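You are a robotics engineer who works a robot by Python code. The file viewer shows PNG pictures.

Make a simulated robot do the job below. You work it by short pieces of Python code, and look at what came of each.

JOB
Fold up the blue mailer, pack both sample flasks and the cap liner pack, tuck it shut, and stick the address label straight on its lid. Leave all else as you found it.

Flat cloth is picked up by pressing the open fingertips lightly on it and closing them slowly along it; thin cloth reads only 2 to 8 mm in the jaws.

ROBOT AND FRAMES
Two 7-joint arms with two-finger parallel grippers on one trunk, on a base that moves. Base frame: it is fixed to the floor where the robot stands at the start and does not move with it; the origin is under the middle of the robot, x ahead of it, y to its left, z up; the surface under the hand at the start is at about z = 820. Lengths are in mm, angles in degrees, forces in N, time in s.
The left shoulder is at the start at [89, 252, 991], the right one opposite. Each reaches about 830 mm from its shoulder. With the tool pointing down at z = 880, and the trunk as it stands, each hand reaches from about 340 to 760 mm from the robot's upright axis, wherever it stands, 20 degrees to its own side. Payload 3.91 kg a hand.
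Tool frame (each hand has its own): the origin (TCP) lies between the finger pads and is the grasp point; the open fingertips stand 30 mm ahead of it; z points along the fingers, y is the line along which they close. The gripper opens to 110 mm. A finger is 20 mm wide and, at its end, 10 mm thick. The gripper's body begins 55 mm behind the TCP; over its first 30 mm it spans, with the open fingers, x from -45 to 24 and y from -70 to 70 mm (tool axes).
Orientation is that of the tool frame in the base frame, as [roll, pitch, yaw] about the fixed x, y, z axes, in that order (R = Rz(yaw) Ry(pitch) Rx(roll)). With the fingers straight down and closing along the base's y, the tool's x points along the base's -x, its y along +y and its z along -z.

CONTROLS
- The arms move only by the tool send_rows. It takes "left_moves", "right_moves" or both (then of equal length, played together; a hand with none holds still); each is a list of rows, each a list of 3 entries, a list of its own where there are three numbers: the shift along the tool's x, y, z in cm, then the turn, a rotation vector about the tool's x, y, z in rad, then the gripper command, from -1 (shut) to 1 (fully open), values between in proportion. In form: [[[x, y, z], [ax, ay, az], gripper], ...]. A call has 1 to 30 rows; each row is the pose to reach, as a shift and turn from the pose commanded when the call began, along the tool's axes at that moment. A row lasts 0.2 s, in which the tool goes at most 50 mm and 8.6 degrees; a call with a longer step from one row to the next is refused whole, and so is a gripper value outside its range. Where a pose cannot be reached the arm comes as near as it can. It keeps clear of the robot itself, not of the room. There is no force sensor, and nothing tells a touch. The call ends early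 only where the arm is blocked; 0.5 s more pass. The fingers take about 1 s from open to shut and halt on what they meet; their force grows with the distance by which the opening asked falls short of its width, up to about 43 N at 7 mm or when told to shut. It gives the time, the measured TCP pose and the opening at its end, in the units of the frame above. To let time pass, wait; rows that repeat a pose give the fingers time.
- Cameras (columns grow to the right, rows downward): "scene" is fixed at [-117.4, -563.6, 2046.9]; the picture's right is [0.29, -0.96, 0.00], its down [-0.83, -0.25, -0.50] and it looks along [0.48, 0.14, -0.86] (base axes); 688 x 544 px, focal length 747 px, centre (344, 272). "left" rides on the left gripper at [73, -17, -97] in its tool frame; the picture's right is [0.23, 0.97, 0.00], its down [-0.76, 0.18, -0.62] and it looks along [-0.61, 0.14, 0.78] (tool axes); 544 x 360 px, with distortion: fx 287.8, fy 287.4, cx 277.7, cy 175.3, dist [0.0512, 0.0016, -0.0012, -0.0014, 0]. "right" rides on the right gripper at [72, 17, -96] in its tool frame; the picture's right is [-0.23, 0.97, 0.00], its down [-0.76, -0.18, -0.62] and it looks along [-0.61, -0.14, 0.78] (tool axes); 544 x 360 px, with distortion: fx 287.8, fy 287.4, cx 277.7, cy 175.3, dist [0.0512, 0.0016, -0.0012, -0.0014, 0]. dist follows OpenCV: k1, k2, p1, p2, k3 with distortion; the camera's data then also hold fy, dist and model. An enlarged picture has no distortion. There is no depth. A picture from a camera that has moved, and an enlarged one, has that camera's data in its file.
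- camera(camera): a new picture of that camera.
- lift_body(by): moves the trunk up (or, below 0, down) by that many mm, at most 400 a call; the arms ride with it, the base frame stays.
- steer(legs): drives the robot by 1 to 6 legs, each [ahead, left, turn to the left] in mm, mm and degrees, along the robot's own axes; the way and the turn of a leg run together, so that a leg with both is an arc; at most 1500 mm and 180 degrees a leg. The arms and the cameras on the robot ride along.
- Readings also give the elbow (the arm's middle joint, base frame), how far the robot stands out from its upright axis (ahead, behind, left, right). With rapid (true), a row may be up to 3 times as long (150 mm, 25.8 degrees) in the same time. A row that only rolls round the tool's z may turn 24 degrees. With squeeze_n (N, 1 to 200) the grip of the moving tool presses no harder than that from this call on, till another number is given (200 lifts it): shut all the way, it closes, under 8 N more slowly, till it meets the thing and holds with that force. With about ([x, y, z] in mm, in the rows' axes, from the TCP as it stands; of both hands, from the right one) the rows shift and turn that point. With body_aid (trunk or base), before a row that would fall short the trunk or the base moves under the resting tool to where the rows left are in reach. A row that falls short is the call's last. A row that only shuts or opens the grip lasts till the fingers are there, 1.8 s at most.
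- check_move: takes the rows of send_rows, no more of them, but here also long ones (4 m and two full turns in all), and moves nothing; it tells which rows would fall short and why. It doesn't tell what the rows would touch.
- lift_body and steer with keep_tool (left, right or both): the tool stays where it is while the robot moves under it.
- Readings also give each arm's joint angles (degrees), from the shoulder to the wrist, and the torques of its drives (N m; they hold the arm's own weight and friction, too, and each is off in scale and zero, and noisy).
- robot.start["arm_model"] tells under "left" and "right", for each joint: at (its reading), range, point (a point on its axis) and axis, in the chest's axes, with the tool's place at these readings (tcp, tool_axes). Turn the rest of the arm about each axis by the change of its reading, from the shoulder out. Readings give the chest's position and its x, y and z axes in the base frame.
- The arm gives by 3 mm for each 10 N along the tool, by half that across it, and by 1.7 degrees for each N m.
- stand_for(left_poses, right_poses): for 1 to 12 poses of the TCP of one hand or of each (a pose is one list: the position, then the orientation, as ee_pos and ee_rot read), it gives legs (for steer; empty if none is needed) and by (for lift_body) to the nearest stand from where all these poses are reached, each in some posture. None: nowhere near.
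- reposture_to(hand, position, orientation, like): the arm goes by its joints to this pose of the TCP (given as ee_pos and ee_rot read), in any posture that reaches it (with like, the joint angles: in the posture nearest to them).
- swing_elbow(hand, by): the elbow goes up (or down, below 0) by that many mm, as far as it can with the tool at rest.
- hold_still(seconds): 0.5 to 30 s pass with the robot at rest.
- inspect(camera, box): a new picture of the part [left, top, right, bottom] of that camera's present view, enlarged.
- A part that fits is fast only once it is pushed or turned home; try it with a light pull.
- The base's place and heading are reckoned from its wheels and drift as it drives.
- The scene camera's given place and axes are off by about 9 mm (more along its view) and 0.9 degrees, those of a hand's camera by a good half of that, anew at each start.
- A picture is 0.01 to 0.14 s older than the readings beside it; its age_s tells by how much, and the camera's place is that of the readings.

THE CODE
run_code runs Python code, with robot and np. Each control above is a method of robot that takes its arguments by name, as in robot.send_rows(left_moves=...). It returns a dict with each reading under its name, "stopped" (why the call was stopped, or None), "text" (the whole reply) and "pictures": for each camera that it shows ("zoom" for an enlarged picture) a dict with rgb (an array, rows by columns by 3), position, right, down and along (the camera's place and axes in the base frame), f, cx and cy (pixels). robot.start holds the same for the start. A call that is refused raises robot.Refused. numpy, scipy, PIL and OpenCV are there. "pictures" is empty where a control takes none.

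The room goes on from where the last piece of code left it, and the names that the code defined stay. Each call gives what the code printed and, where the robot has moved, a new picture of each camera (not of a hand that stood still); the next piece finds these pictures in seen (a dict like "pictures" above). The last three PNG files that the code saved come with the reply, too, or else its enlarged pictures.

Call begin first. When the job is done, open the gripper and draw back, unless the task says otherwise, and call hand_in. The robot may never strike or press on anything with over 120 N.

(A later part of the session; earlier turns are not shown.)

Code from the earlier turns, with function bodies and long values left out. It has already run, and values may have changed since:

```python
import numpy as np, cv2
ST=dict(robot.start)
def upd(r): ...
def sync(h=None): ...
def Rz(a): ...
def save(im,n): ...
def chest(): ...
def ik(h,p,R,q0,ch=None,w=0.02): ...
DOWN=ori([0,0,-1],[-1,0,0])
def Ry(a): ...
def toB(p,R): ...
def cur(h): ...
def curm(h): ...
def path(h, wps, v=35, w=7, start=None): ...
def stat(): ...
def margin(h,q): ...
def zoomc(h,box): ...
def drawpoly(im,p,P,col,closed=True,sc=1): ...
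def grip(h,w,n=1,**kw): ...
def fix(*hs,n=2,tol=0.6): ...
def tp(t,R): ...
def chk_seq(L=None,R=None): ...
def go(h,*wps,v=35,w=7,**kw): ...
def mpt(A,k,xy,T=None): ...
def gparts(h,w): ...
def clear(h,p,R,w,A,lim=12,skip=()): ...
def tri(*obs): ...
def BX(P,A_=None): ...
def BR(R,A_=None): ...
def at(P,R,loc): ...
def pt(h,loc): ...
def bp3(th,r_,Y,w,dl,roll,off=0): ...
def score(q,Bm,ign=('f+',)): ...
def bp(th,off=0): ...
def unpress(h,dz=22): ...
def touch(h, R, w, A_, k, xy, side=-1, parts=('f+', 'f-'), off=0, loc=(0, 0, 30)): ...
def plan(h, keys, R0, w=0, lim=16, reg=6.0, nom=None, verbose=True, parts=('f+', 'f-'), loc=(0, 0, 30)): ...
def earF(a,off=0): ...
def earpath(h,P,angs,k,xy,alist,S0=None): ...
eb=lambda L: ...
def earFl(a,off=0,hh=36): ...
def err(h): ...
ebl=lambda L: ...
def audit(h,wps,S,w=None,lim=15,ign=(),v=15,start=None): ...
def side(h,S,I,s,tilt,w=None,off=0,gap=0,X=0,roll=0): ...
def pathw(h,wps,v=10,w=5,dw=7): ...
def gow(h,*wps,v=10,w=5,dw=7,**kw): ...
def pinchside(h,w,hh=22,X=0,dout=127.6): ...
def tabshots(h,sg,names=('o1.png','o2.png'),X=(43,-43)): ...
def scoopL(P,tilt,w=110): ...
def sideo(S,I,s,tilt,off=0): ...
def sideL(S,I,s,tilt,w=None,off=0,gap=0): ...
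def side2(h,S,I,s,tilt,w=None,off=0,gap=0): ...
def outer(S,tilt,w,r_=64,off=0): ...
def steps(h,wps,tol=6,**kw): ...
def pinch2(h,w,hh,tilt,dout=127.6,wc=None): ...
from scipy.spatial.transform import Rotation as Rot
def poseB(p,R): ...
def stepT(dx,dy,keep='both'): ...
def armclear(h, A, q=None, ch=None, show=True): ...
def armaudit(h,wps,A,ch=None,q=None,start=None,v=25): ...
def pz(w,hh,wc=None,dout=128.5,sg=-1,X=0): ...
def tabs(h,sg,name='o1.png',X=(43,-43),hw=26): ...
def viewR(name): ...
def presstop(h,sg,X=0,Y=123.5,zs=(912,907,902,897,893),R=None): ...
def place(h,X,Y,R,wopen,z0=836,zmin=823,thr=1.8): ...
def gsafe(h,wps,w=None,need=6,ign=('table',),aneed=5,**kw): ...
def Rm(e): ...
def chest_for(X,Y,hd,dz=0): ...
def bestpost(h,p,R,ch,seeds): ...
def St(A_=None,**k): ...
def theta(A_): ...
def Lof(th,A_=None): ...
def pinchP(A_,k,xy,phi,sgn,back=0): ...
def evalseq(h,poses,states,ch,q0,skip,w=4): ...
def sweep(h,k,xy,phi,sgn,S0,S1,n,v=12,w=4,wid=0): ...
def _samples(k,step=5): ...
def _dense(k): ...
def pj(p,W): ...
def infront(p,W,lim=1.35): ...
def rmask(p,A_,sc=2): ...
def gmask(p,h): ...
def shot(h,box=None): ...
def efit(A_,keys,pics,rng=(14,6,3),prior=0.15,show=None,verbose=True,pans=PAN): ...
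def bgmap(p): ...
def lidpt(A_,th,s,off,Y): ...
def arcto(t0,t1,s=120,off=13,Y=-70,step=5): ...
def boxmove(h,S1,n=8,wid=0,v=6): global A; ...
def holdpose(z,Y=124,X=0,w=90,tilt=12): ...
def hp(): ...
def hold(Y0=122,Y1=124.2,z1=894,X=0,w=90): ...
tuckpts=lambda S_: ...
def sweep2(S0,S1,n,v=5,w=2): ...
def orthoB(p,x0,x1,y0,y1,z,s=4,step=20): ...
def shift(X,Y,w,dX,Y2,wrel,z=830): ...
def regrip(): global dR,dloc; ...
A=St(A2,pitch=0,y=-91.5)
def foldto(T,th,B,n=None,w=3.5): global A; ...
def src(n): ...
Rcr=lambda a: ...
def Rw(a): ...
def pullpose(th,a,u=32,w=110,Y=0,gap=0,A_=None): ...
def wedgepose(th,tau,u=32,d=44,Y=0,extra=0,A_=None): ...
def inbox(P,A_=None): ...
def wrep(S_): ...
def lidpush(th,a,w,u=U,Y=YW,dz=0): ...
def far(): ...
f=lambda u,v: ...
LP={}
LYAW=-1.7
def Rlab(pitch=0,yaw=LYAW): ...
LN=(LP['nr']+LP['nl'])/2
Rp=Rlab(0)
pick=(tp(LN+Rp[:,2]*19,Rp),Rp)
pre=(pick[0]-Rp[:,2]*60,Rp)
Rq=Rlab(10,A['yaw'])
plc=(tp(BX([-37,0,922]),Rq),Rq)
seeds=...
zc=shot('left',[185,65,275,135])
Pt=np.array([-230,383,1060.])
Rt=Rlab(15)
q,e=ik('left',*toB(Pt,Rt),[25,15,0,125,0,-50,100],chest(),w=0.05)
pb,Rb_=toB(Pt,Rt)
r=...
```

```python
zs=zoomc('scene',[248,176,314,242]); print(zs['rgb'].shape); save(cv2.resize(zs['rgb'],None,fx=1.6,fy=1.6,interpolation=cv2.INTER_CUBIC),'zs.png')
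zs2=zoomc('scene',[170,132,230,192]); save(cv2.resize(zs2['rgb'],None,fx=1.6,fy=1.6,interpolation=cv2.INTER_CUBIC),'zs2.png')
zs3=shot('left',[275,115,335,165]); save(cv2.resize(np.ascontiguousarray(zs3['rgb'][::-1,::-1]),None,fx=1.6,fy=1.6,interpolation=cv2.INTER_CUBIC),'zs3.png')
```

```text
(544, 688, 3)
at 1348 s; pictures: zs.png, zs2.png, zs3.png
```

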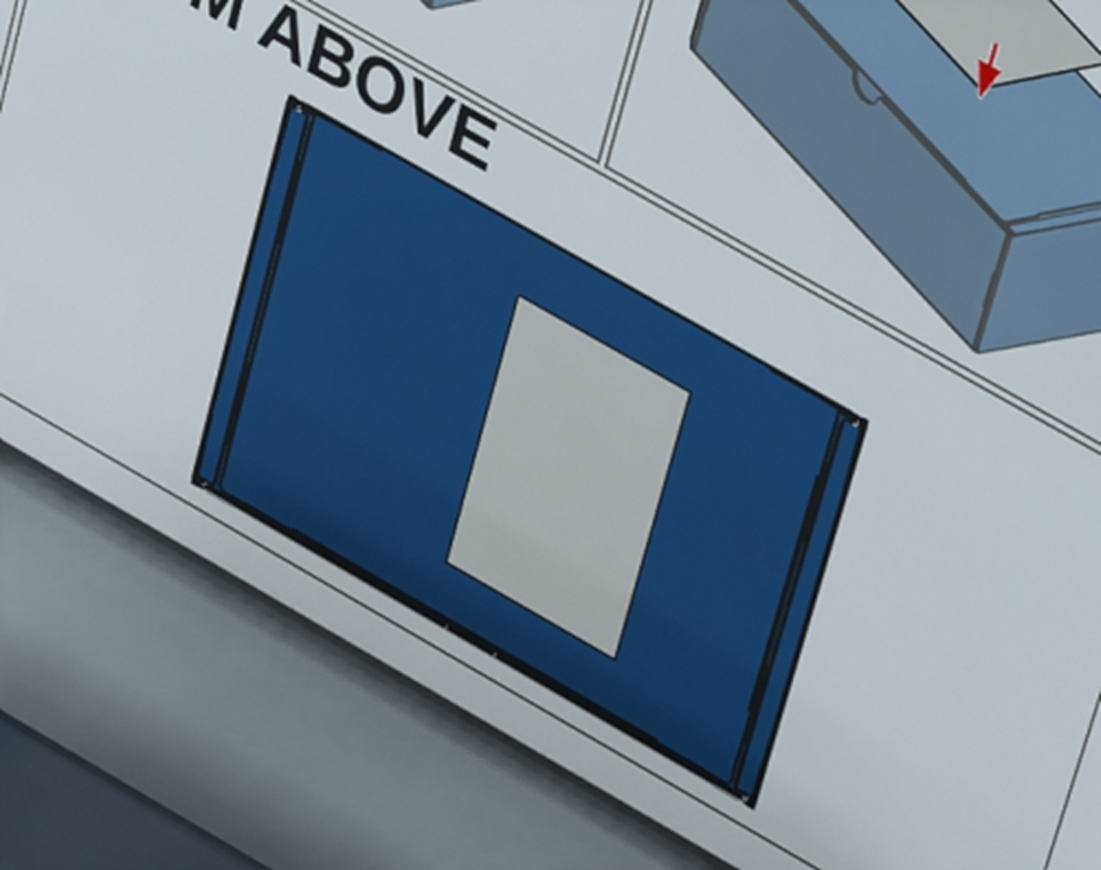

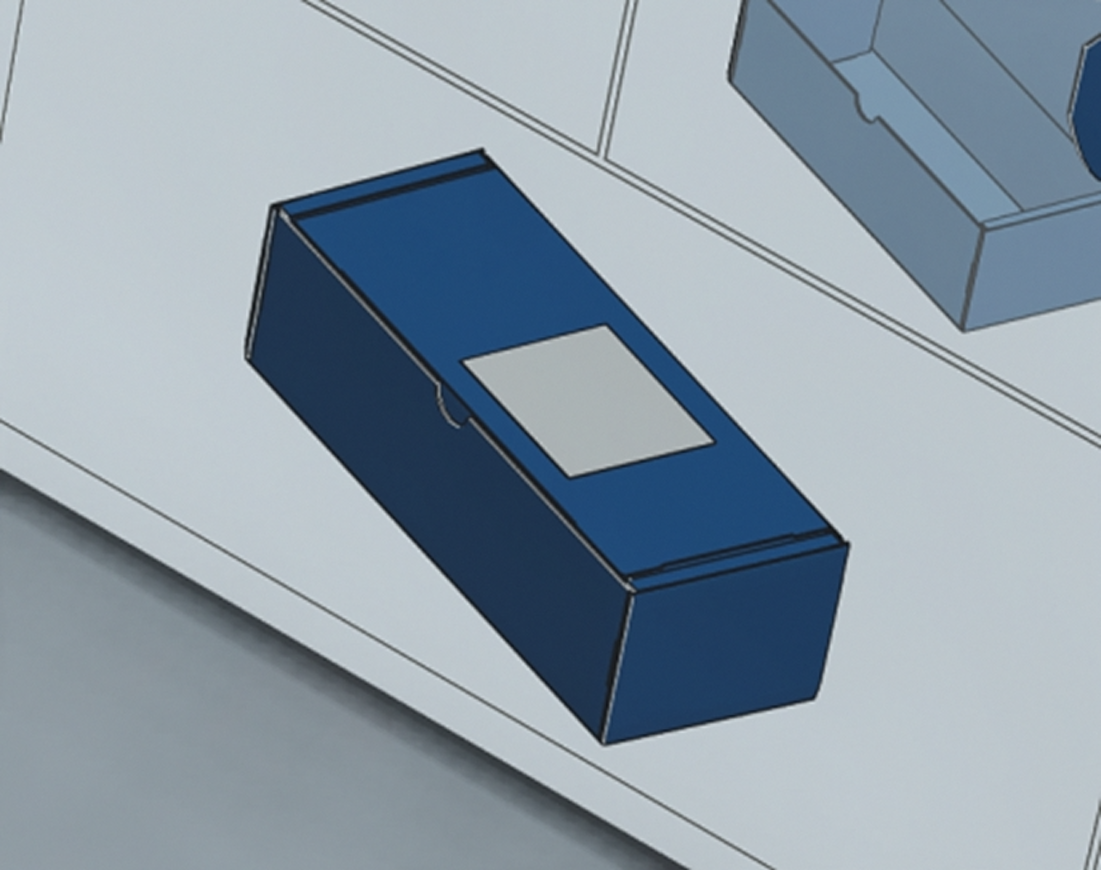

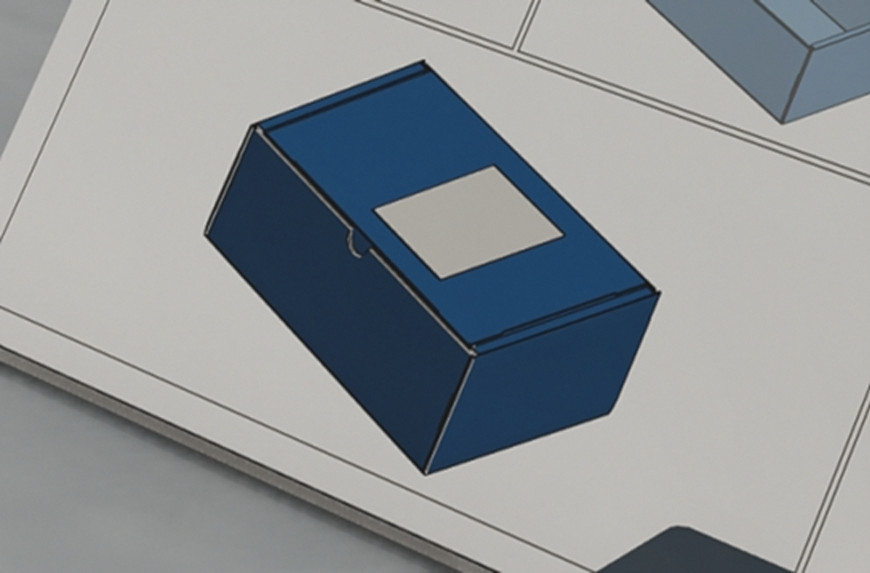

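```python
Hh=cv2.getPerspectiveTransform(np.float32([[290,96],[868,420],[754,808],[192,481]]),np.float32([[83.1,127.1],[83.1,-127.1],[-83.1,-127.1],[-83.1,127.1]]))
Lc=cv2.perspectiveTransform(np.float32([[[518,295],[691,393],[616,659],[447,561]]]),Hh)[0]; print(Lc.round(1),Lc.mean(0))
print('notch',cv2.perspectiveTransform(np.float32([[[446,626],[495,654]]]),Hh)[0].round(1))
H2=cv2.getPerspectiveTransform(np.float32([[483,149],[849,544],[633,595],[272,205]]),np.float32([[83.1,127.1],[83.1,-127.1],[-83.1,-127.1],[-83.1,127.1]]))
Lc2=cv2.perspectiveTransform(np.float32([[[606,324],[715,442],[570,477],[461,361]]]),H2)[0]; print(Lc2.round(1),Lc2.mean(0))
```

```text
[[ 57.   17.8]
 [ 56.9 -58.4]
 [-57.3 -58.5]
 [-57.2  17.3]] [ -0.1 -20.4]
notch [[-82.   10.8]
 [-81.8 -11.3]]
[[ 58.6  19.6]
 [ 58.4 -56.5]
 [-53.6 -56.3]
 [-54.6  19.4]] [  2.2 -18.4]
at 1348 s; pictures: none, as the robot has not moved
```

```python
LTGT=np.array([0,-20.4])
print(cur('left')[1].round(2))
Rmid=Ry(-75)@DOWN
wps=[(np.array([-200,383,1030.]),Rmid,110)]
print(audit('left',wps,A,w=110,lim=80)); o=armaudit('left',wps,A); print(o)
for R_ in (Rmid,Rlab(15)):
    for s in ([20,10,0,125,0,-30,10],[20,10,0,125,0,-30,100],[60,50,-50,125,-40,40,0]):
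        q,e=ik('left',*toB(np.array([-200,383,1030.]),R_),s,chest(),w=0.05); print(q.round(),round(e,1))
```

```text
[[-0.8 -0.3  0.5]
 [-0.3  0.9  0.2]
 [-0.6  0.  -0.8]]
{}
({}, 'e102', 'm0', array([ 114.,   72., -112.,  144., -164.,   75.,  -81.]), array([-489.,  663., 1158.]))
[ 26.  14.   1. 142.   5. -69.  11.] 6.8
[ 32.  48. -18. 142.  -1. -68.  51.] 6.8
[ 30.  41. -13. 142.   0. -68.  43.] 6.8
[ 33. -21.  19. 142.  11. -75.  60.] 6.1
[ 26.  16.   2. 142.   7. -69. 102.] 6.1
[  31.  -15.   20.  142. -162.   74. -117.] 14.8
at 1348 s; pictures: none, as the robot has not moved
```

```python
r=stepT(-60,0,keep=None)
wps=[(np.array([-200,383,1040.]),Ry(-55)@DOWN,110),(np.array([-190,383,1010.]),Rmid,110)]
print(audit('left',wps,A,w=110,lim=80)); o=armaudit('left',wps,A); print(o)
print(chk_seq(path('left',wps,25,6),None))
```

```text
step -60 0 t 1.6 None axis [-747.7  105.9] -17.6 []
{}
({}, 'e95', 'm0', array([  98.,   66.,  -94.,  131., -164.,   66.,  -86.]), array([-523.,  647., 1122.]))
left hand would fall short: row 11, 12 (row 11: joint 5 at its end (1 is at the shoulder); short by 10.0 mm and 6.0 degrees; another posture of the arm reaches the last pose; with body_aid the robot looks for a place from which the rows are in reach)
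at 1349 s; pictures: scene, right, left
```

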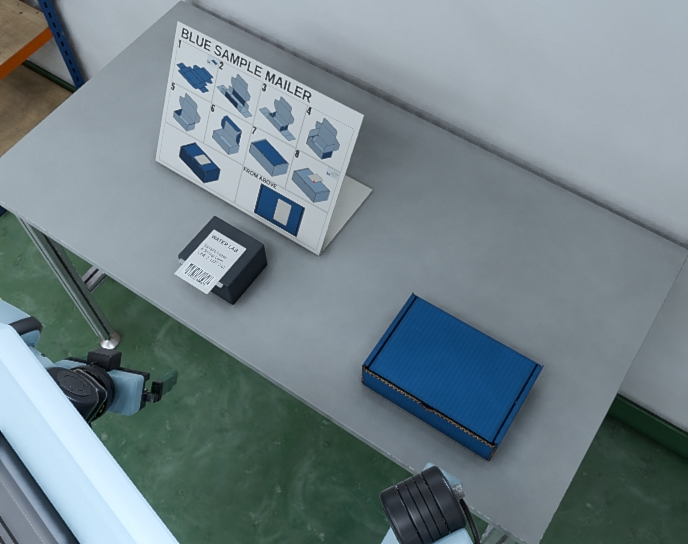

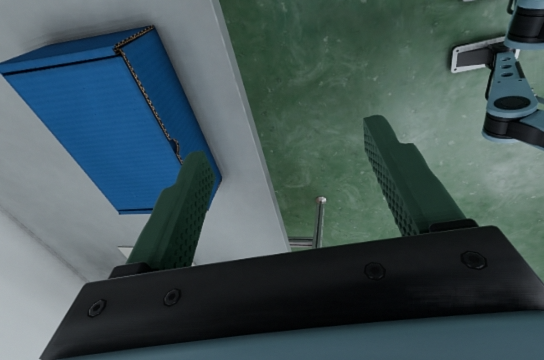

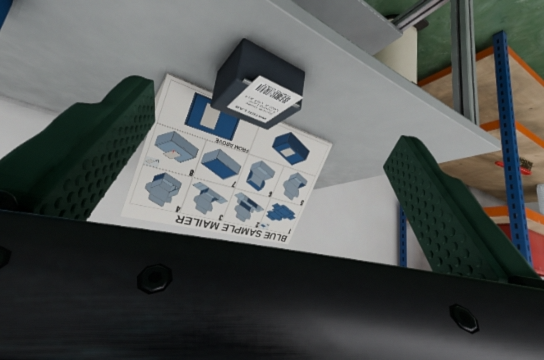

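```python
Pt=np.array([-325,400,915.]); Rt=Rlab(0)
q,e=ik('left',*toB(Pt,Rt),[5,10,0,130,0,-20,100],chest(),w=0.05); print(q.round(),e)
assert e<1.5
pb,Rb_=toB(Pt,Rt)
r=robot.reposture_to(hand='left',position=list(map(float,pb)),orientation=list(map(float,Rot.from_matrix(Rb_).as_euler('xyz',degrees=True))),like=list(map(float,q))); upd(r); sync('left'); print(r['stopped']); stat()
```

```text
[ -6.  10.   5. 133.   1. -14. 101.] 0.01113086600986711
None
left tcp [-324.3  400.2  915.7] tip [-294.3  399.3  915.6] err [0. 0. 0.] aerr [0. 0. 0.] w 110.2 q [ -5.8  29.6  -5.2 133.4 -48.9 -24.4 160.2]
right tcp [-285.9 -173.4 1090.5] tip [-280.5 -173.2 1061. ] err [-2.5 -0.  -1.2] aerr [-0.  -0.1 -0. ] w 84.6 q [ 109.2   55.   -64.7  115.1   88.1 -104.9  -32.7]
at 1356 s; pictures: scene, left
```

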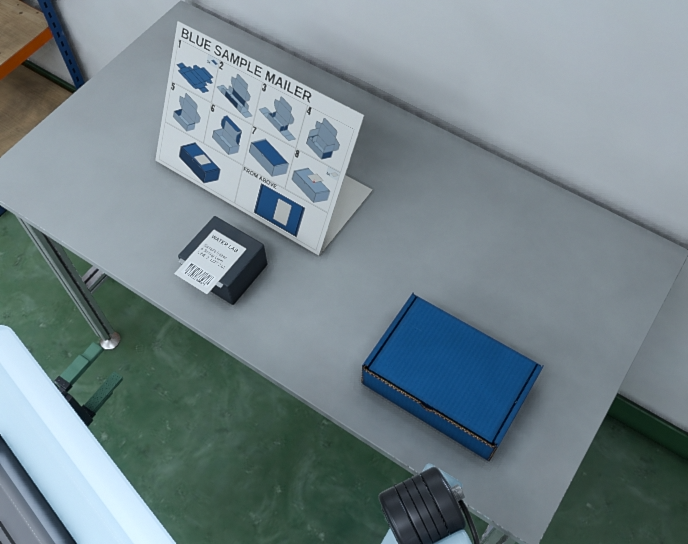

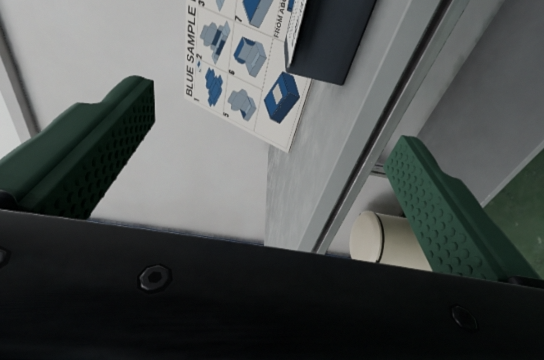

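```python
r=robot.swing_elbow(hand='left',by=-25); upd(r); sync('left'); print(np.round(ST['left_joint angles']))
gsafe('left',[(np.array([-260,385,960.]),Rlab(0),30),(np.array([-150,385,985.]),Rlab(15),30)],w=30,v=20); stat()
pa=shot('left'); 
im=cv2.resize(pa['rgb'],None,fx=2,fy=2,interpolation=cv2.INTER_CUBIC); drawpoly(im,pa,np.array([LP[k] for k in('nr','nl','fl','fr')]),(255,0,0),sc=2); save(im,'l.png')
```

```text
[ -6.  19.   0. 133. -30. -17. 136.]
{} ({}, 'e0', 'm11', array([ 38.,  29., -14., 118.,   3., -54., 120.]), array([-579.,  511.,  892.]))
left tcp [-150.2  385.2  984. ] tip [-121.2  384.2  976.3] err [-0.2  0.2 -1. ] aerr [-0.  -0.2 -0.3] w 73.9 q [ 39.6  33.2 -17.1 118.5   1.9 -53.5 125.6]
right tcp [-286.  -173.2 1090.4] tip [-280.5 -173.  1060.9] err [-2.6  0.2 -1.3] aerr [-0.  -0.1 -0. ] w 84.6 q [ 109.1   55.   -64.8  115.1   88.  -104.8  -32.7]
at 1360 s; pictures: scene, left, l.png
```

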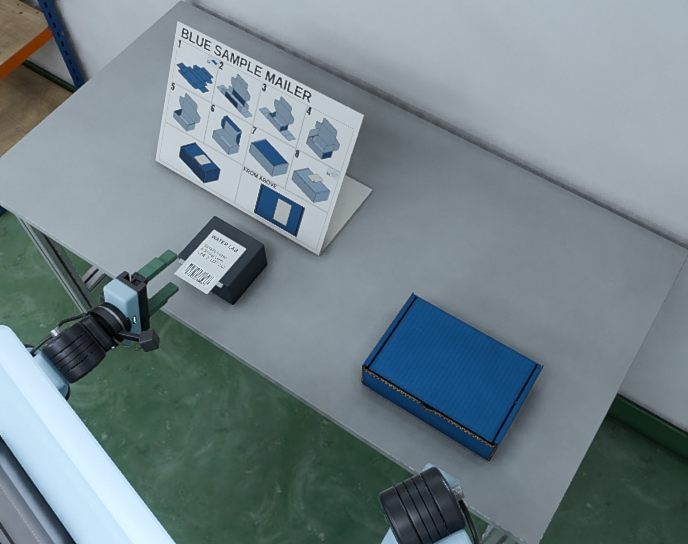

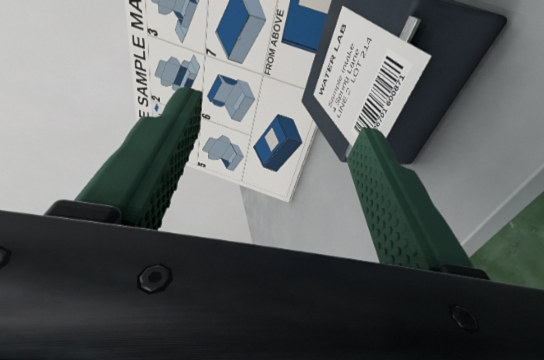

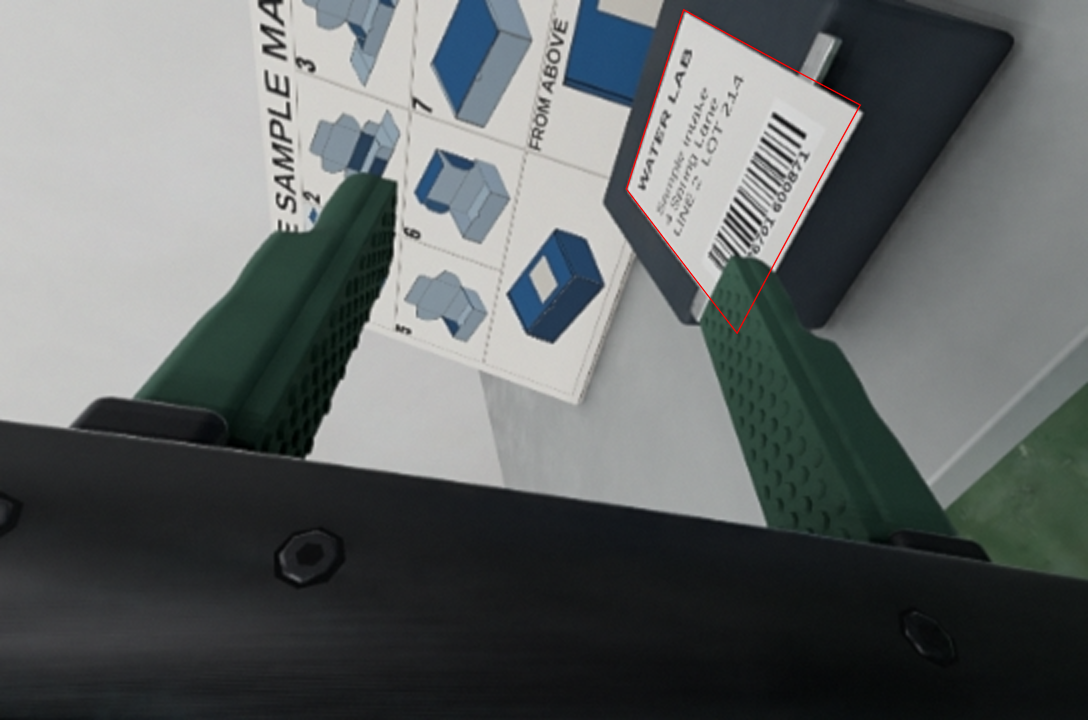

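```python
grip('left',26,n=3,squeeze_n=200); print(ST['left_grip_width'])
za=shot('left',[290,0,450,180]); 
Rp=Rlab(0); pre=(tp(LN-Rp[:,2]*14+[0,0,0.0],Rp),Rp,26)
gsafe('left',[(pre[0]+[-25,0,35],Rlab(5),26),pre],w=26,v=12); fix('left'); stat()
pb_=shot('left'); zb=shot('left',[200,0,380,180])
for p_,nm in((za,'za.png'),(zb,'zb.png')):
    im=cv2.resize(p_['rgb'],None,fx=2,fy=2,interpolation=cv2.INTER_CUBIC); save(im,nm); print(nm,(pj(p_,np.array([LP[k] for k in('nr','nl','fl','fr')]))*2+0.5).round())
```

```text
26.0
{} ({}, 'e0', 'm26', array([ 27.,  16.,  -8., 103., -21., -18., 126.]), array([-634.,  447.,  851.]))
left tcp [-143.7  382.4  896.9] tip [-113.7  381.5  897. ] err [ 1.3 -1.5 -1.8] aerr [-0.3 -0.1 -0.1] w 26.0 q [ 27.7  17.4  -9.3 102.8 -25.  -18.1 132.1]
right tcp [-286.  -173.3 1090.3] tip [-280.5 -173.1 1060.8] err [-2.5  0.1 -1.4] aerr [0. 0. 0.] w 84.6 q [ 109.2   55.   -64.7  115.1   88.1 -105.   -32.6]
za.png [[782. 205.]
 [543. 658.]
 [319. 368.]
 [431.  15.]]
zb.png [[575. 150.]
 [436. 695.]
 [457. 378.]
 [544.  -9.]]
at 1366 s; pictures: scene, left, za.png, zb.png
```

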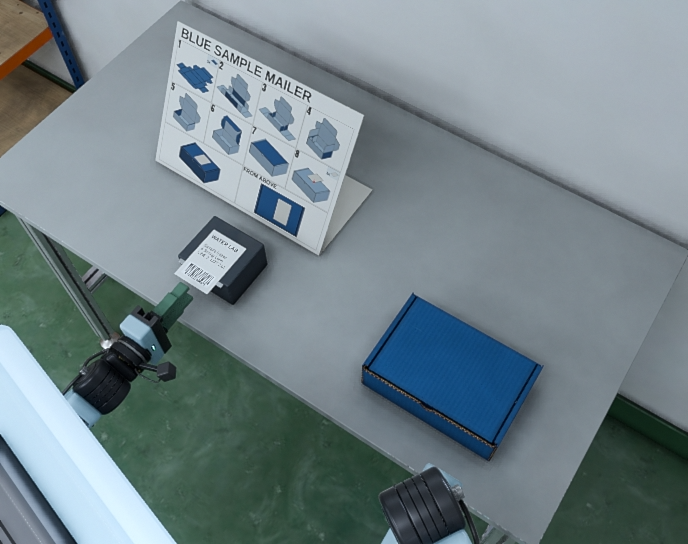

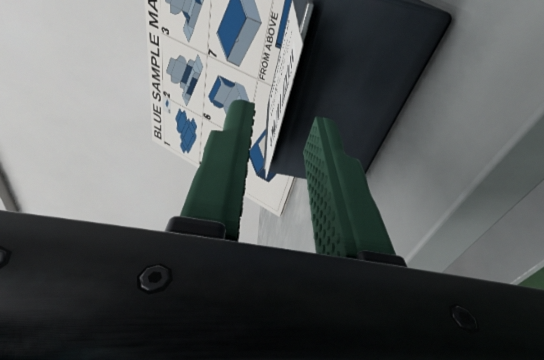

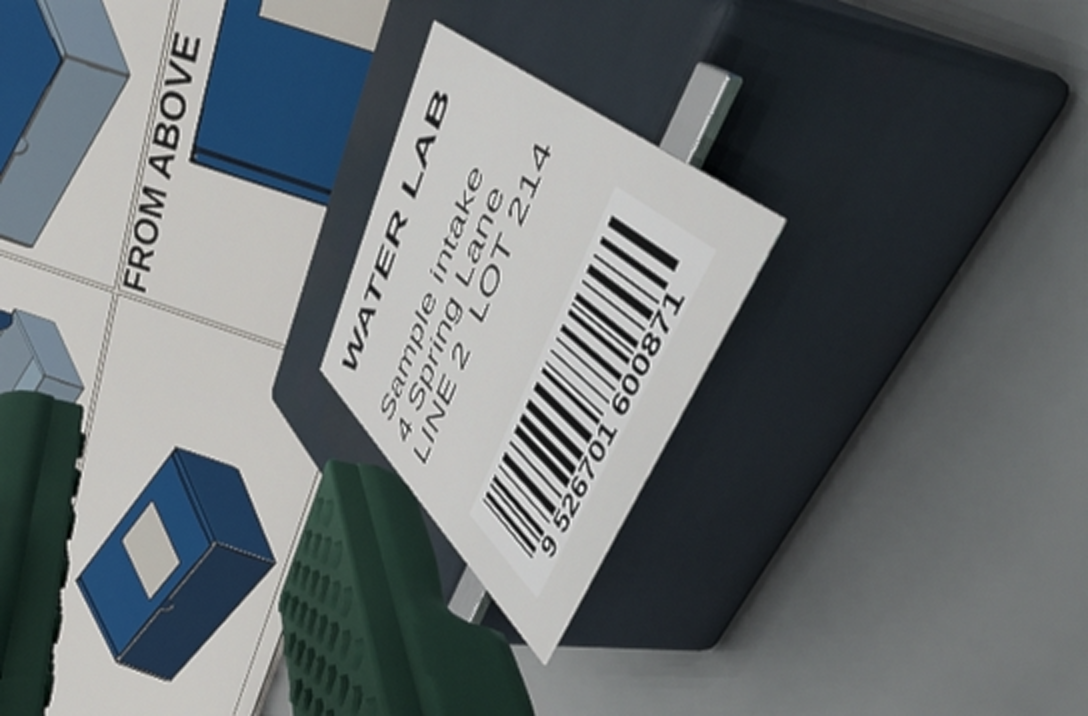

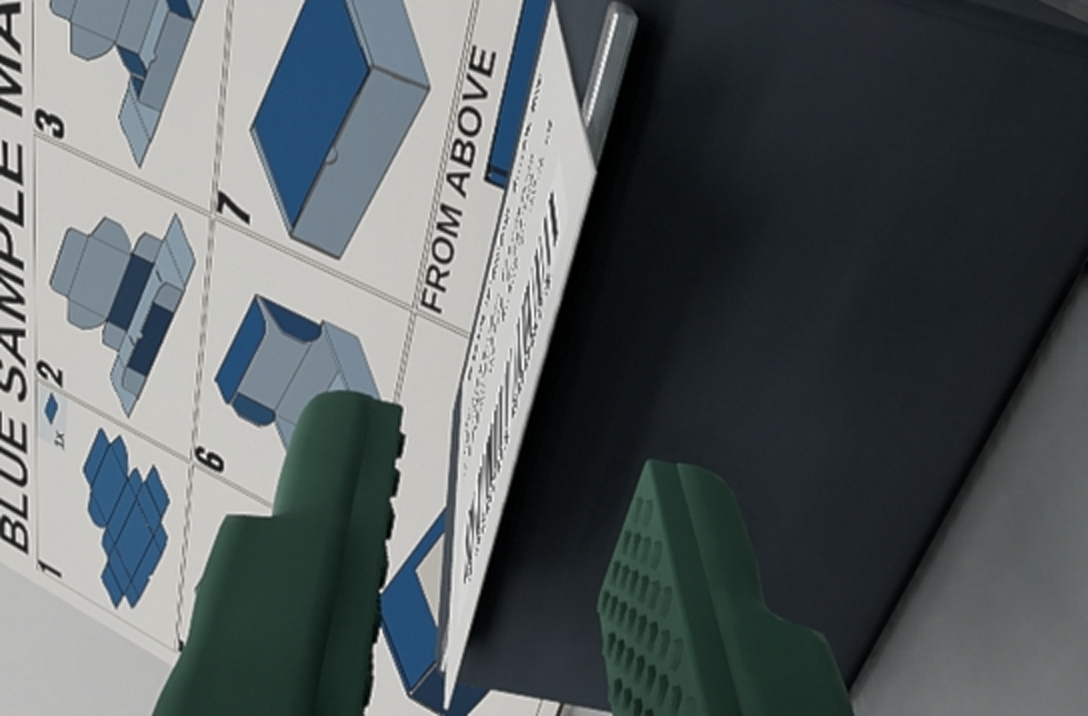

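```python
pts={'nr':((787,218),(596,172)),'nl':((545,665),(446,711)),'fl':((320,371),(461,381))}
LP2={}
for k,(a,b) in pts.items():
    X,e=tri((za,*f(*a)),(zb,*f(*b))); LP2[k]=X; print(k,X.round(1),round(e,1),(X-LP[k]).round(1))
for loc in((10,-13,30),(10,13,30),(-10,13,30)): print(loc,(pj(zb,pt('left',loc)[None])*2+0.5).round())
LN2=(LP2['nr']+LP2['nl'])/2; p_,R_=curm('left'); print(LN2,((LN2-p_)@R_).round(1), ((LP2['nr']-p_)@R_).round(1),((LP2['nl']-p_)@R_).round(1),((LP2['fl']-p_)@R_).round(1))
```

```text
nr [-101.2  346.6  896.2] 0.1 [ 1.1  1.7 -2.9]
nl [-99.  422.8 896.3] 0.5 [ 0.7  2.5 -2. ]
fl [ 13.7 418.  897.1] 0.1 [ 1.   1.1 -1.1]
(10, -13, 30) [[419. 405.]]
(10, 13, 30) [[646. 455.]]
(-10, 13, 30) [[596. 599.]]
[-100.1  384.7  896.3] [-3.7  0.7 43.5] [34.5  1.  43.6] [-41.8   0.4  43.4] [-40.5  -0.2 156.2]
at 1366 s; pictures: none, as the robot has not moved
```

```python
LYAW=-1.9; Rp=Rlab(0,LYAW); LNg=LN2+[0,0,0.5]
sync('left')
go('left',(tp(LNg-Rp[:,2]*8,Rp),Rp,20),(tp(LNg+Rp[:,2]*17,Rp),Rp,20),v=4); fix('left'); grip('left',10,n=2); stat()
p_,R_=curm('left'); print(((LN2-p_)@R_).round(1))
zb=shot('left',[200,40,380,220]); save(cv2.resize(zb['rgb'],None,fx=2,fy=2,interpolation=cv2.INTER_CUBIC),'zb.png')
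zs0=zoomc('scene',[150,205,280,325]); save(zs0['rgb'],'zs.png')
```

```text
left tcp [-112.5  386.2  895.3] tip [-82.5 385.1 895.2] err [ 0.6  1.1 -1.5] aerr [ 0.3  0.1 -0.3] w 10.2 q [ 33.2  17.8 -10.5  96.3 -23.1 -16.5 131.2]
right tcp [-286.  -173.3 1090.5] tip [-280.5 -173.1 1061. ] err [-2.5  0.1 -1.2] aerr [-0.  -0.1 -0. ] w 84.6 q [ 109.2   55.   -64.7  115.1   88.1 -105.   -32.7]
[ 1.  -1.  12.4]
at 1370 s; pictures: scene, left, zb.png, zs.png
```

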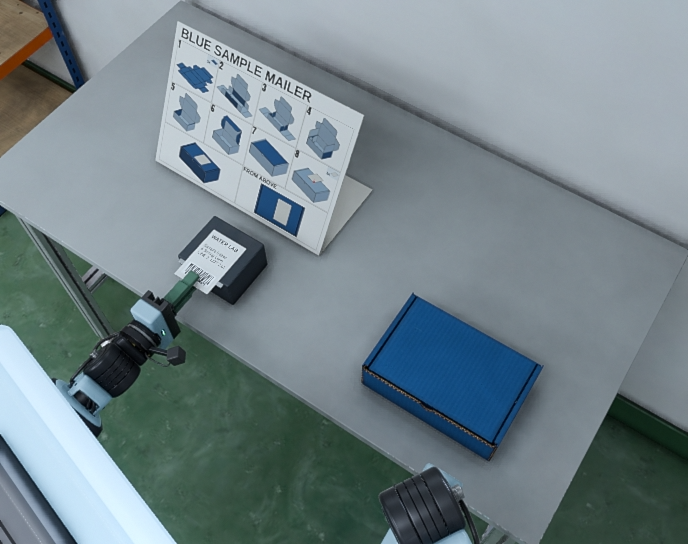

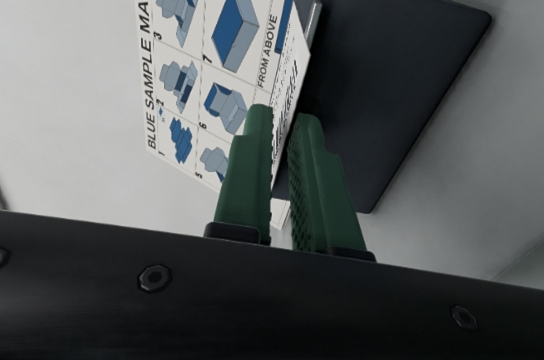

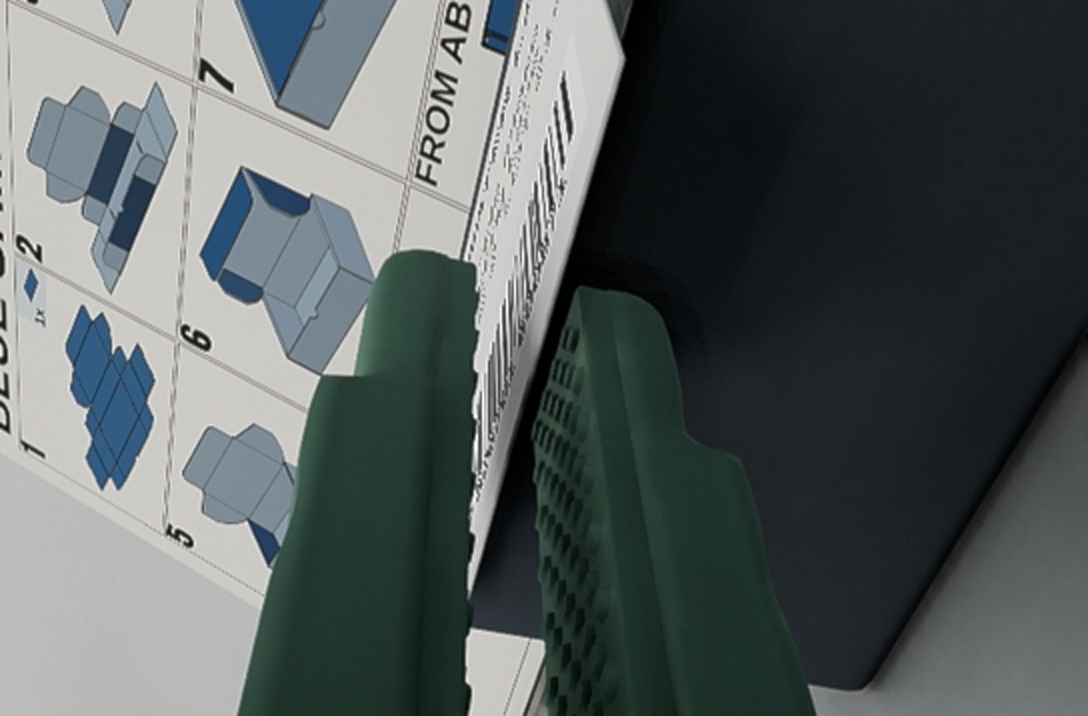

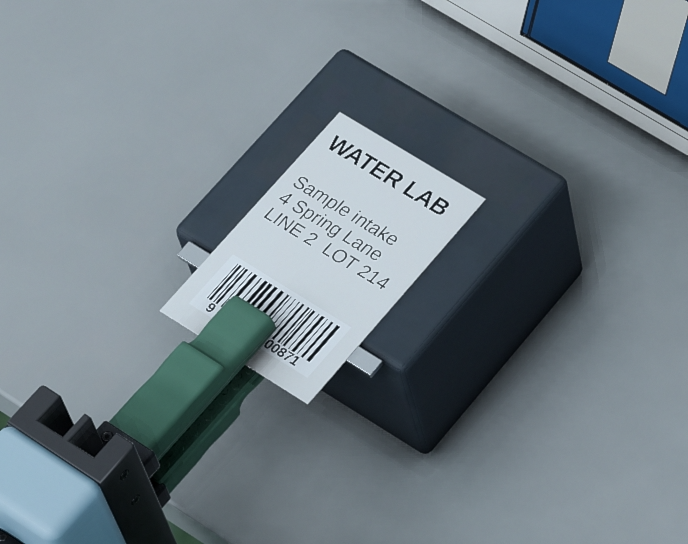

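```python
p_,R_=cur('left'); go('left',(p_+[0,0,1.2],R_,10),v=2); stat()
grip('left',5,n=2); grip('left',0,n=3,squeeze_n=25); print('w',ST['left_grip_width']); stat()
G0=cur('left'); G0m=curm('left'); print(((LN2-G0m[0])@G0m[1]).round(1))
zb=shot('left',[200,0,380,180]); save(cv2.resize(zb['rgb'],None,fx=2,fy=2,interpolation=cv2.INTER_CUBIC),'zb.png')
go('left',(G0[0]+[0,0,6],Rlab(3,LYAW),0),v=2,w=1); stat()
zb2=shot('left',[200,0,380,180]); save(cv2.resize(zb2['rgb'],None,fx=2,fy=2,interpolation=cv2.INTER_CUBIC),'zb2.png')
zs1=zoomc('scene',[150,205,280,325]); save(zs1['rgb'],'zs.png')
```

```text
left tcp [-112.   385.3  897.9] tip [-82.1 384.2 897.8] err [ 1.1  0.2 -0.1] aerr [ 0.3  0.1 -0.3] w 10.2 q [ 33.2  17.9 -10.6  96.5 -22.9 -16.8 131.1]
right tcp [-286.  -173.3 1090.5] tip [-280.5 -173.1 1061. ] err [-2.5  0.1 -1.2] aerr [-0.  -0.1 -0. ] w 84.6 q [ 109.2   55.   -64.7  115.1   88.1 -105.   -32.7]
w 0.4
left tcp [-112.   385.3  898.3] tip [-82.1 384.1 898. ] err [1.1 0.2 0.3] aerr [ 0.   0.5 -0.4] w 0.4 q [ 33.3  18.3 -10.9  96.8 -22.3 -17.5 131.2]
right tcp [-286.  -173.3 1090.5] tip [-280.5 -173.1 1061. ] err [-2.5  0.1 -1.2] aerr [-0.  -0.1 -0. ] w 84.6 q [ 109.2   55.   -64.7  115.1   88.1 -105.   -32.7]
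[ 0.1  1.9 12. ]
left tcp [-112.4  384.5  903.8] tip [-82.5 383.3 902.2] err [ 0.7 -0.7 -0.2] aerr [-0.1  0.1 -0.3] w 0.4 q [ 34.8  22.  -14.4  98.8 -20.3 -23.1 133.5]
right tcp [-286.  -173.2 1090.5] tip [-280.5 -173.  1061. ] err [-2.6  0.2 -1.2] aerr [-0.  -0.1 -0. ] w 84.6 q [ 109.2   55.   -64.7  115.1   88.1 -105.   -32.7]
at 1373 s; pictures: scene, left, zb.png, zb2.png, zs.png
```

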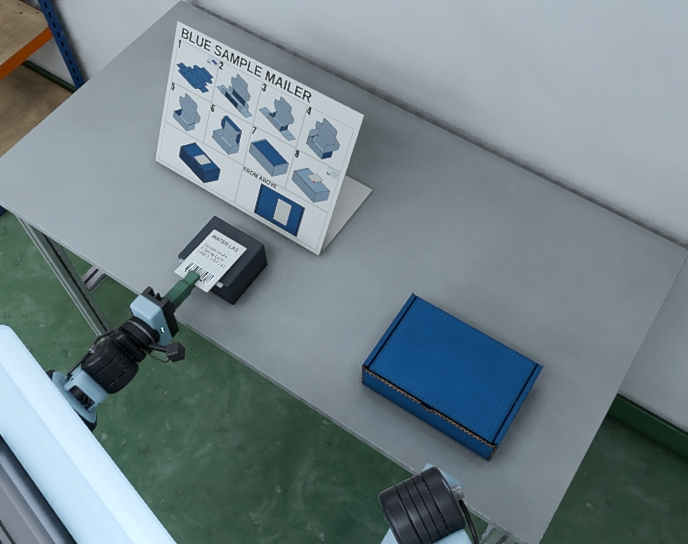

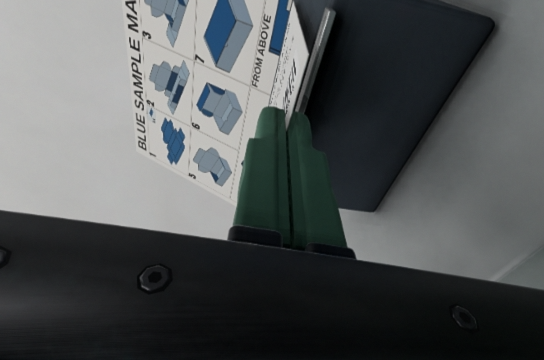

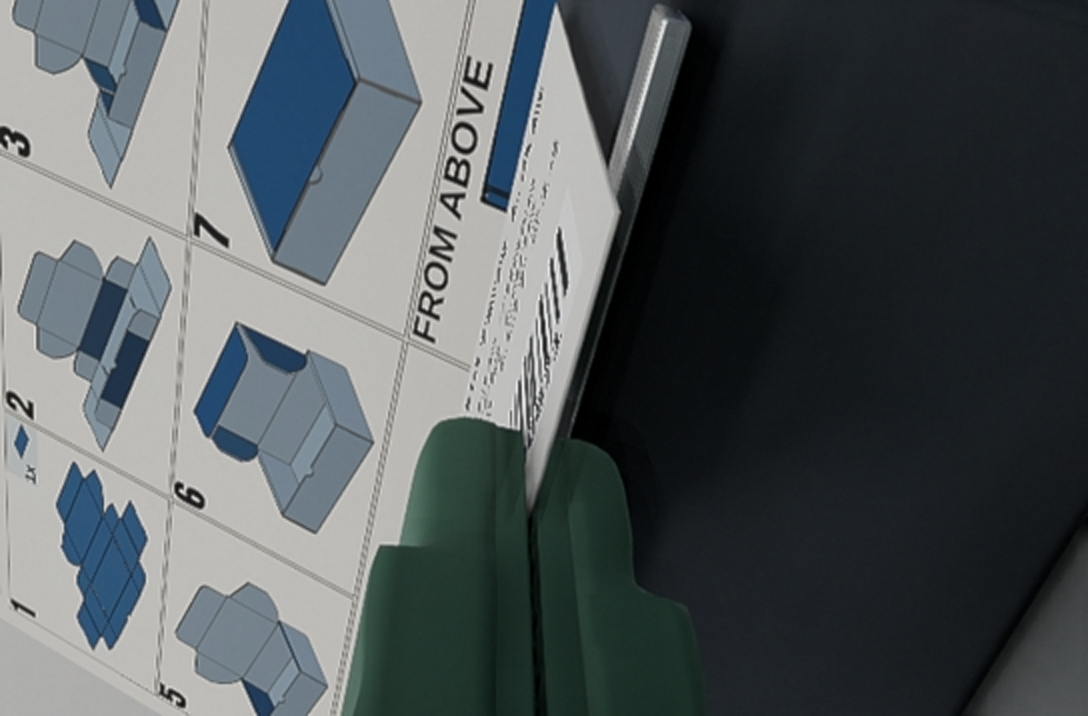

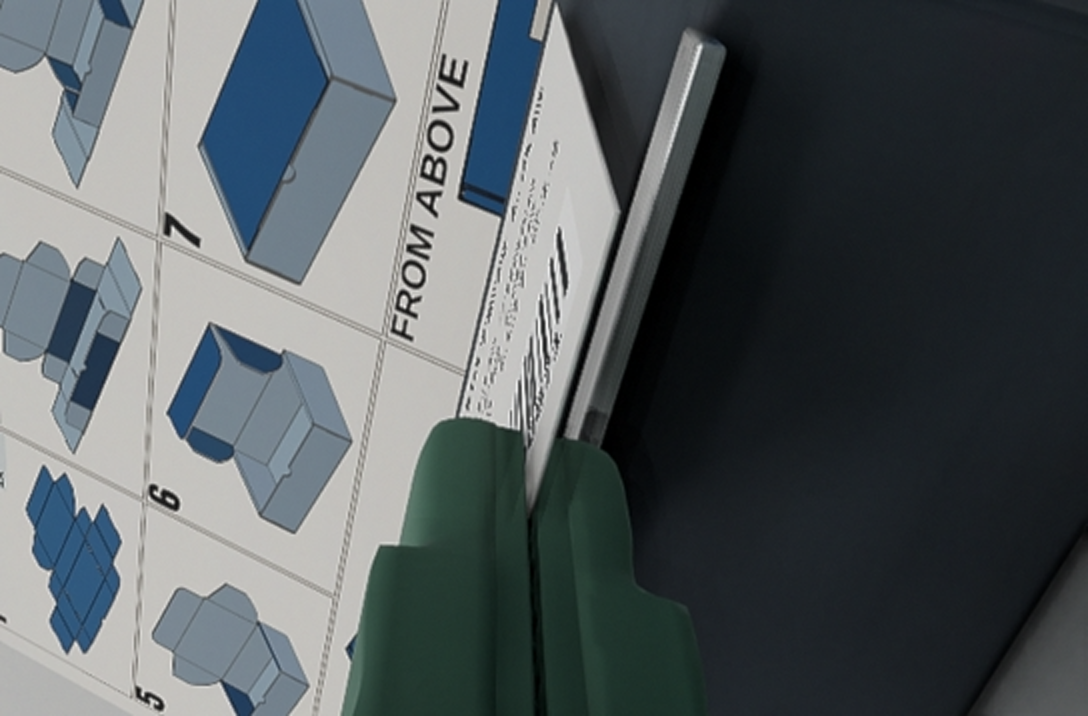

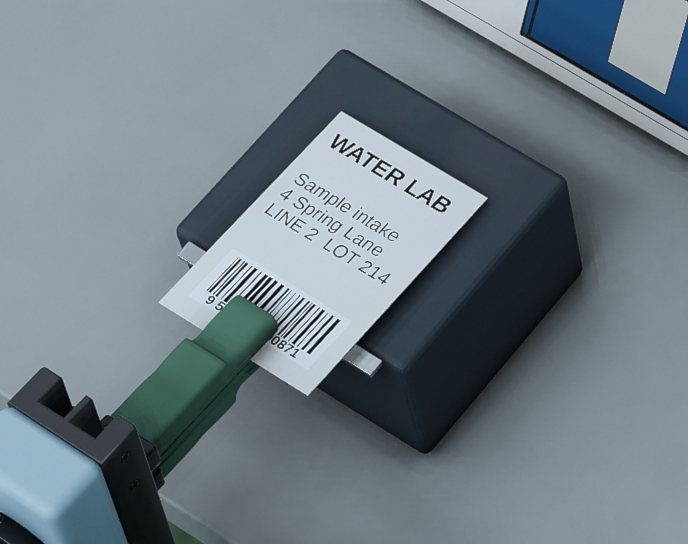

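```python
go('left',(G0[0]+[0,0,18],Rlab(3,LYAW),0),v=3); go('left',(G0[0]+[-10,0,70],Rlab(5,LYAW),0),v=8); stat()
zb2=shot('left',[200,0,380,180]); save(cv2.resize(zb2['rgb'],None,fx=2,fy=2,interpolation=cv2.INTER_CUBIC),'zb2.png')
zs1=zoomc('scene',[130,195,280,325]); save(zs1['rgb'],'zs.png')
```

```text
left tcp [-122.7  383.2  968.9] tip [-92.8 382.1 966.2] err [ 0.4 -1.9  0.9] aerr [ 0.2  0.1 -0.3] w 0.4 q [ 38.4  28.3 -16.8 109.5  -9.8 -37.  129.4]
right tcp [-286.  -173.3 1090.5] tip [-280.5 -173.1 1061. ] err [-2.5  0.1 -1.2] aerr [-0.  -0.1 -0. ] w 84.6 q [ 109.2   55.   -64.7  115.1   88.1 -105.   -32.7]
at 1376 s; pictures: scene, left, zb2.png, zs.png
```

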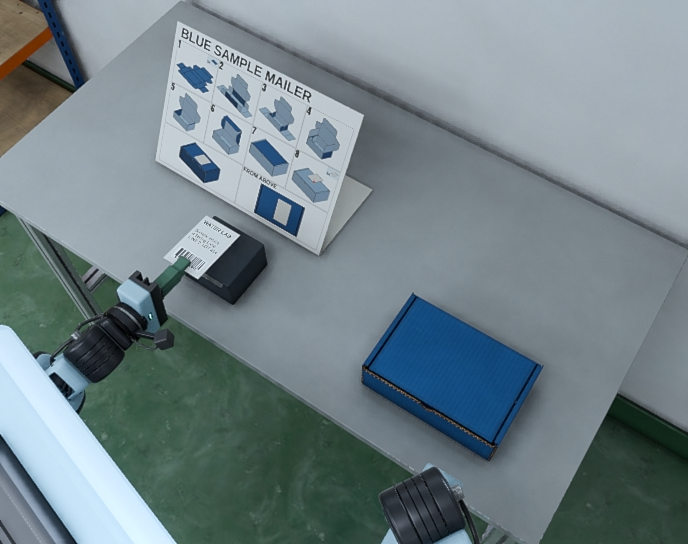

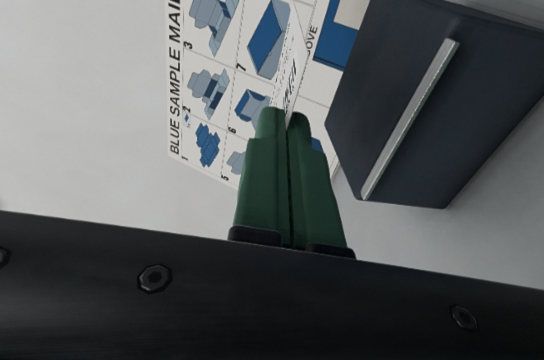

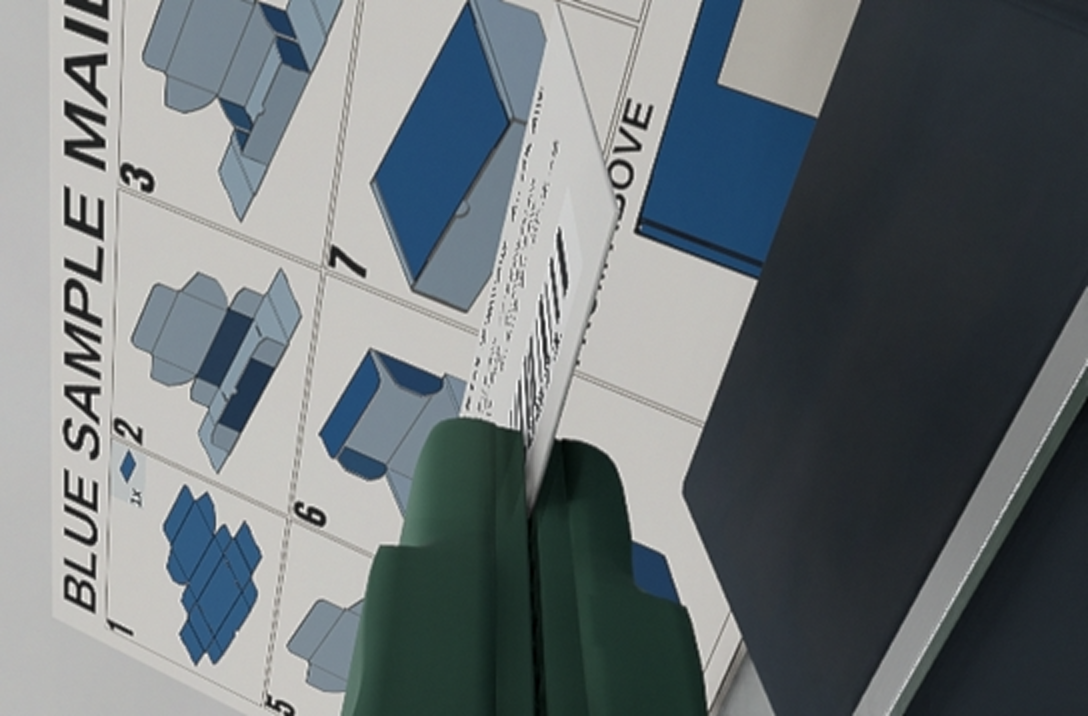

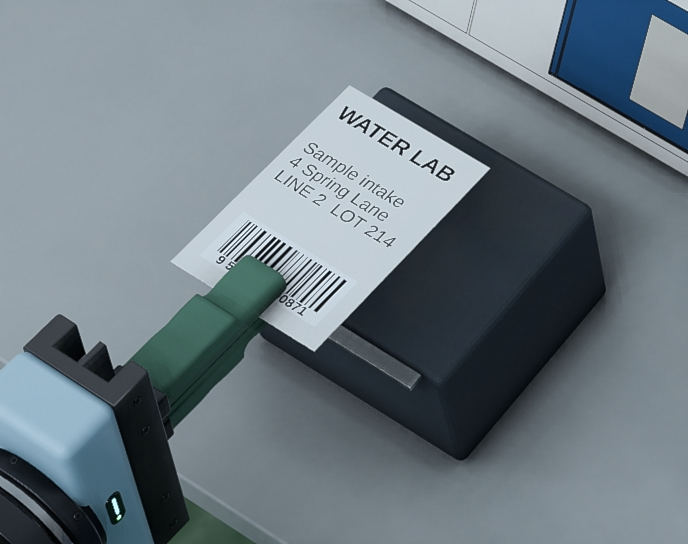

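```python
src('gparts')
LOFF=np.array([0.1,0,12.0])   # near-edge centre of the label in the left tool frame
LL,LW=113.5,76.
def lidz(X,A_=None):
    A_=A_ or A; a=inbox(mpt(A_,'L',(165,0,-1.5))[0],A_); b=inbox(mpt(A_,'L',(325,0,-1.5))[0],A_); return a[2]+(X-a[0])*(b[2]-a[2])/(b[0]-a[0])
def laypose(dz=0,phi=9,dx=0,dy=0,dyaw=0,w=0):
    R=Rlab(phi,A['yaw']+dyaw); Xf=-1.5+LL/2
    return (at(BX([Xf+dx,LTGT[1]+dy,lidz(Xf)+0.3+dz]),R,LOFF+[0,0,LL]),R,w)
def pinpose(dz=0,a=8,tilt=25,w=36,X=None,Y=None):
    R=BR(Ry(-tilt)@DOWN); X=-1.5+LL/2-a if X is None else X; Y=LTGT[1] if Y is None else Y
    return (at(BX([X,Y,lidz(X)+0.5+dz]),R,(10,0,30)),R,w)
from scipy.spatial import cKDTree
def handgap(pl_,pr_):
    P1={n:P@pl_[1].T+pl_[0] for n,P in gparts('left',pl_[2]).items()}; P2={n:P@pr_[1].T+pr_[0] for n,P in gparts('right',pr_[2]).items()}
    o={(a,b):round(cKDTree(P).query(Q)[0].min()) for a,P in P1.items() for b,Q in P2.items()}; return {k:v for k,v in o.items() if v<60}
for t in (10,20,25,30): print(t,handgap(laypose(),pinpose(1.5,tilt=t)))
print(clear('left',*laypose(),A,15),clear('left',*laypose(w=6),A,15))
for X,Y in ((-630,-100),(-590,-100),(-590,-150),(-550,-120)):
    ch=chest_for(X,Y,0,26); print('--',X,Y)
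    q,e=ik('left',*toB(*laypose()[:2]),[35,0,-15,100,20,-30,80],ch,w=0.05); print('L',q.round(),round(e,1),round(margin('left',q)))
    for t in (10,20):
        q,e=ik('right',*toB(*pinpose(0,tilt=t)[:2]),[109,55,-65,115,88,-105,57],ch,w=0.05); print('R',t,q.round(),round(e,1),round(margin('right',q)))
        q,e=ik('right',*toB(*pinpose(0,tilt=t)[:2]),[109,55,-65,115,88,-105,-122],ch,w=0.05); print('R',t,q.round(),round(e,1),round(margin('right',q)))
```

```text
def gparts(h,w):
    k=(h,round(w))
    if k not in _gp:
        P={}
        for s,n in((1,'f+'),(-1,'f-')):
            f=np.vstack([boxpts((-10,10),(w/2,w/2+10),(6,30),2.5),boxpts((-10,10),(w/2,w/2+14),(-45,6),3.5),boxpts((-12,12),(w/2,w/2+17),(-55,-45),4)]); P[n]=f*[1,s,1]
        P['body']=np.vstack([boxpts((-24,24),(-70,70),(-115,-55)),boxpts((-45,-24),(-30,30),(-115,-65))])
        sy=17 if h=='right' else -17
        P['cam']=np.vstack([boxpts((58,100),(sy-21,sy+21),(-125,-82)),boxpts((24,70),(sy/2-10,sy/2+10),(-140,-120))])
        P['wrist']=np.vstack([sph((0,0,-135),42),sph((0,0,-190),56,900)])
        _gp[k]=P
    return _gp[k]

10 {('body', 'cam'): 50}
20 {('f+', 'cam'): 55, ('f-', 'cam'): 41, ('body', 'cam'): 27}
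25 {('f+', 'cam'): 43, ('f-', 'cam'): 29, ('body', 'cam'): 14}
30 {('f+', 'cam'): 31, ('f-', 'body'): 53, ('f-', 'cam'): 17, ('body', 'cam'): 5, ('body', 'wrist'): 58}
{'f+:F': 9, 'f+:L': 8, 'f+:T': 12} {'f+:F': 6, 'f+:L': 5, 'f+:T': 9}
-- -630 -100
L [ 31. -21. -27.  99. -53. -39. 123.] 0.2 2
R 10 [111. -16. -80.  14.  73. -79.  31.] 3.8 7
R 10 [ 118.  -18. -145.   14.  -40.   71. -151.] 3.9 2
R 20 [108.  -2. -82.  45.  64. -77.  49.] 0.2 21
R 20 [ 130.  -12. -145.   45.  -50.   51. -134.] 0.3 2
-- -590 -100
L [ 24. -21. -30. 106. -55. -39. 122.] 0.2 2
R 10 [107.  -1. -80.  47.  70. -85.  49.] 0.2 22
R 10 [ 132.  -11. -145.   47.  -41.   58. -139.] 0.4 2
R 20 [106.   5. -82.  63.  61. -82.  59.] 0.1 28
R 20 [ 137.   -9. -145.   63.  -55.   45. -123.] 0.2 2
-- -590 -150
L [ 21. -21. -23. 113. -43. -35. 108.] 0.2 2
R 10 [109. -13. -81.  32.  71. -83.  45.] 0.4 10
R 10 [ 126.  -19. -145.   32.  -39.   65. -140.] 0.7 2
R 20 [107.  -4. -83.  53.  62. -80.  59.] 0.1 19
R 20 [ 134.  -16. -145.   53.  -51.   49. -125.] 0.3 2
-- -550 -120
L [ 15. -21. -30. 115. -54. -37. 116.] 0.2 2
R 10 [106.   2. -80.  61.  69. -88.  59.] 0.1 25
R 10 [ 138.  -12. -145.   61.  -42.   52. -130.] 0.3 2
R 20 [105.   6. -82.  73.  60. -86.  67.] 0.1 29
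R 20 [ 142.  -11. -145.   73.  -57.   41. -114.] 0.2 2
at 1376 s; pictures: none, as the robot has not moved
```

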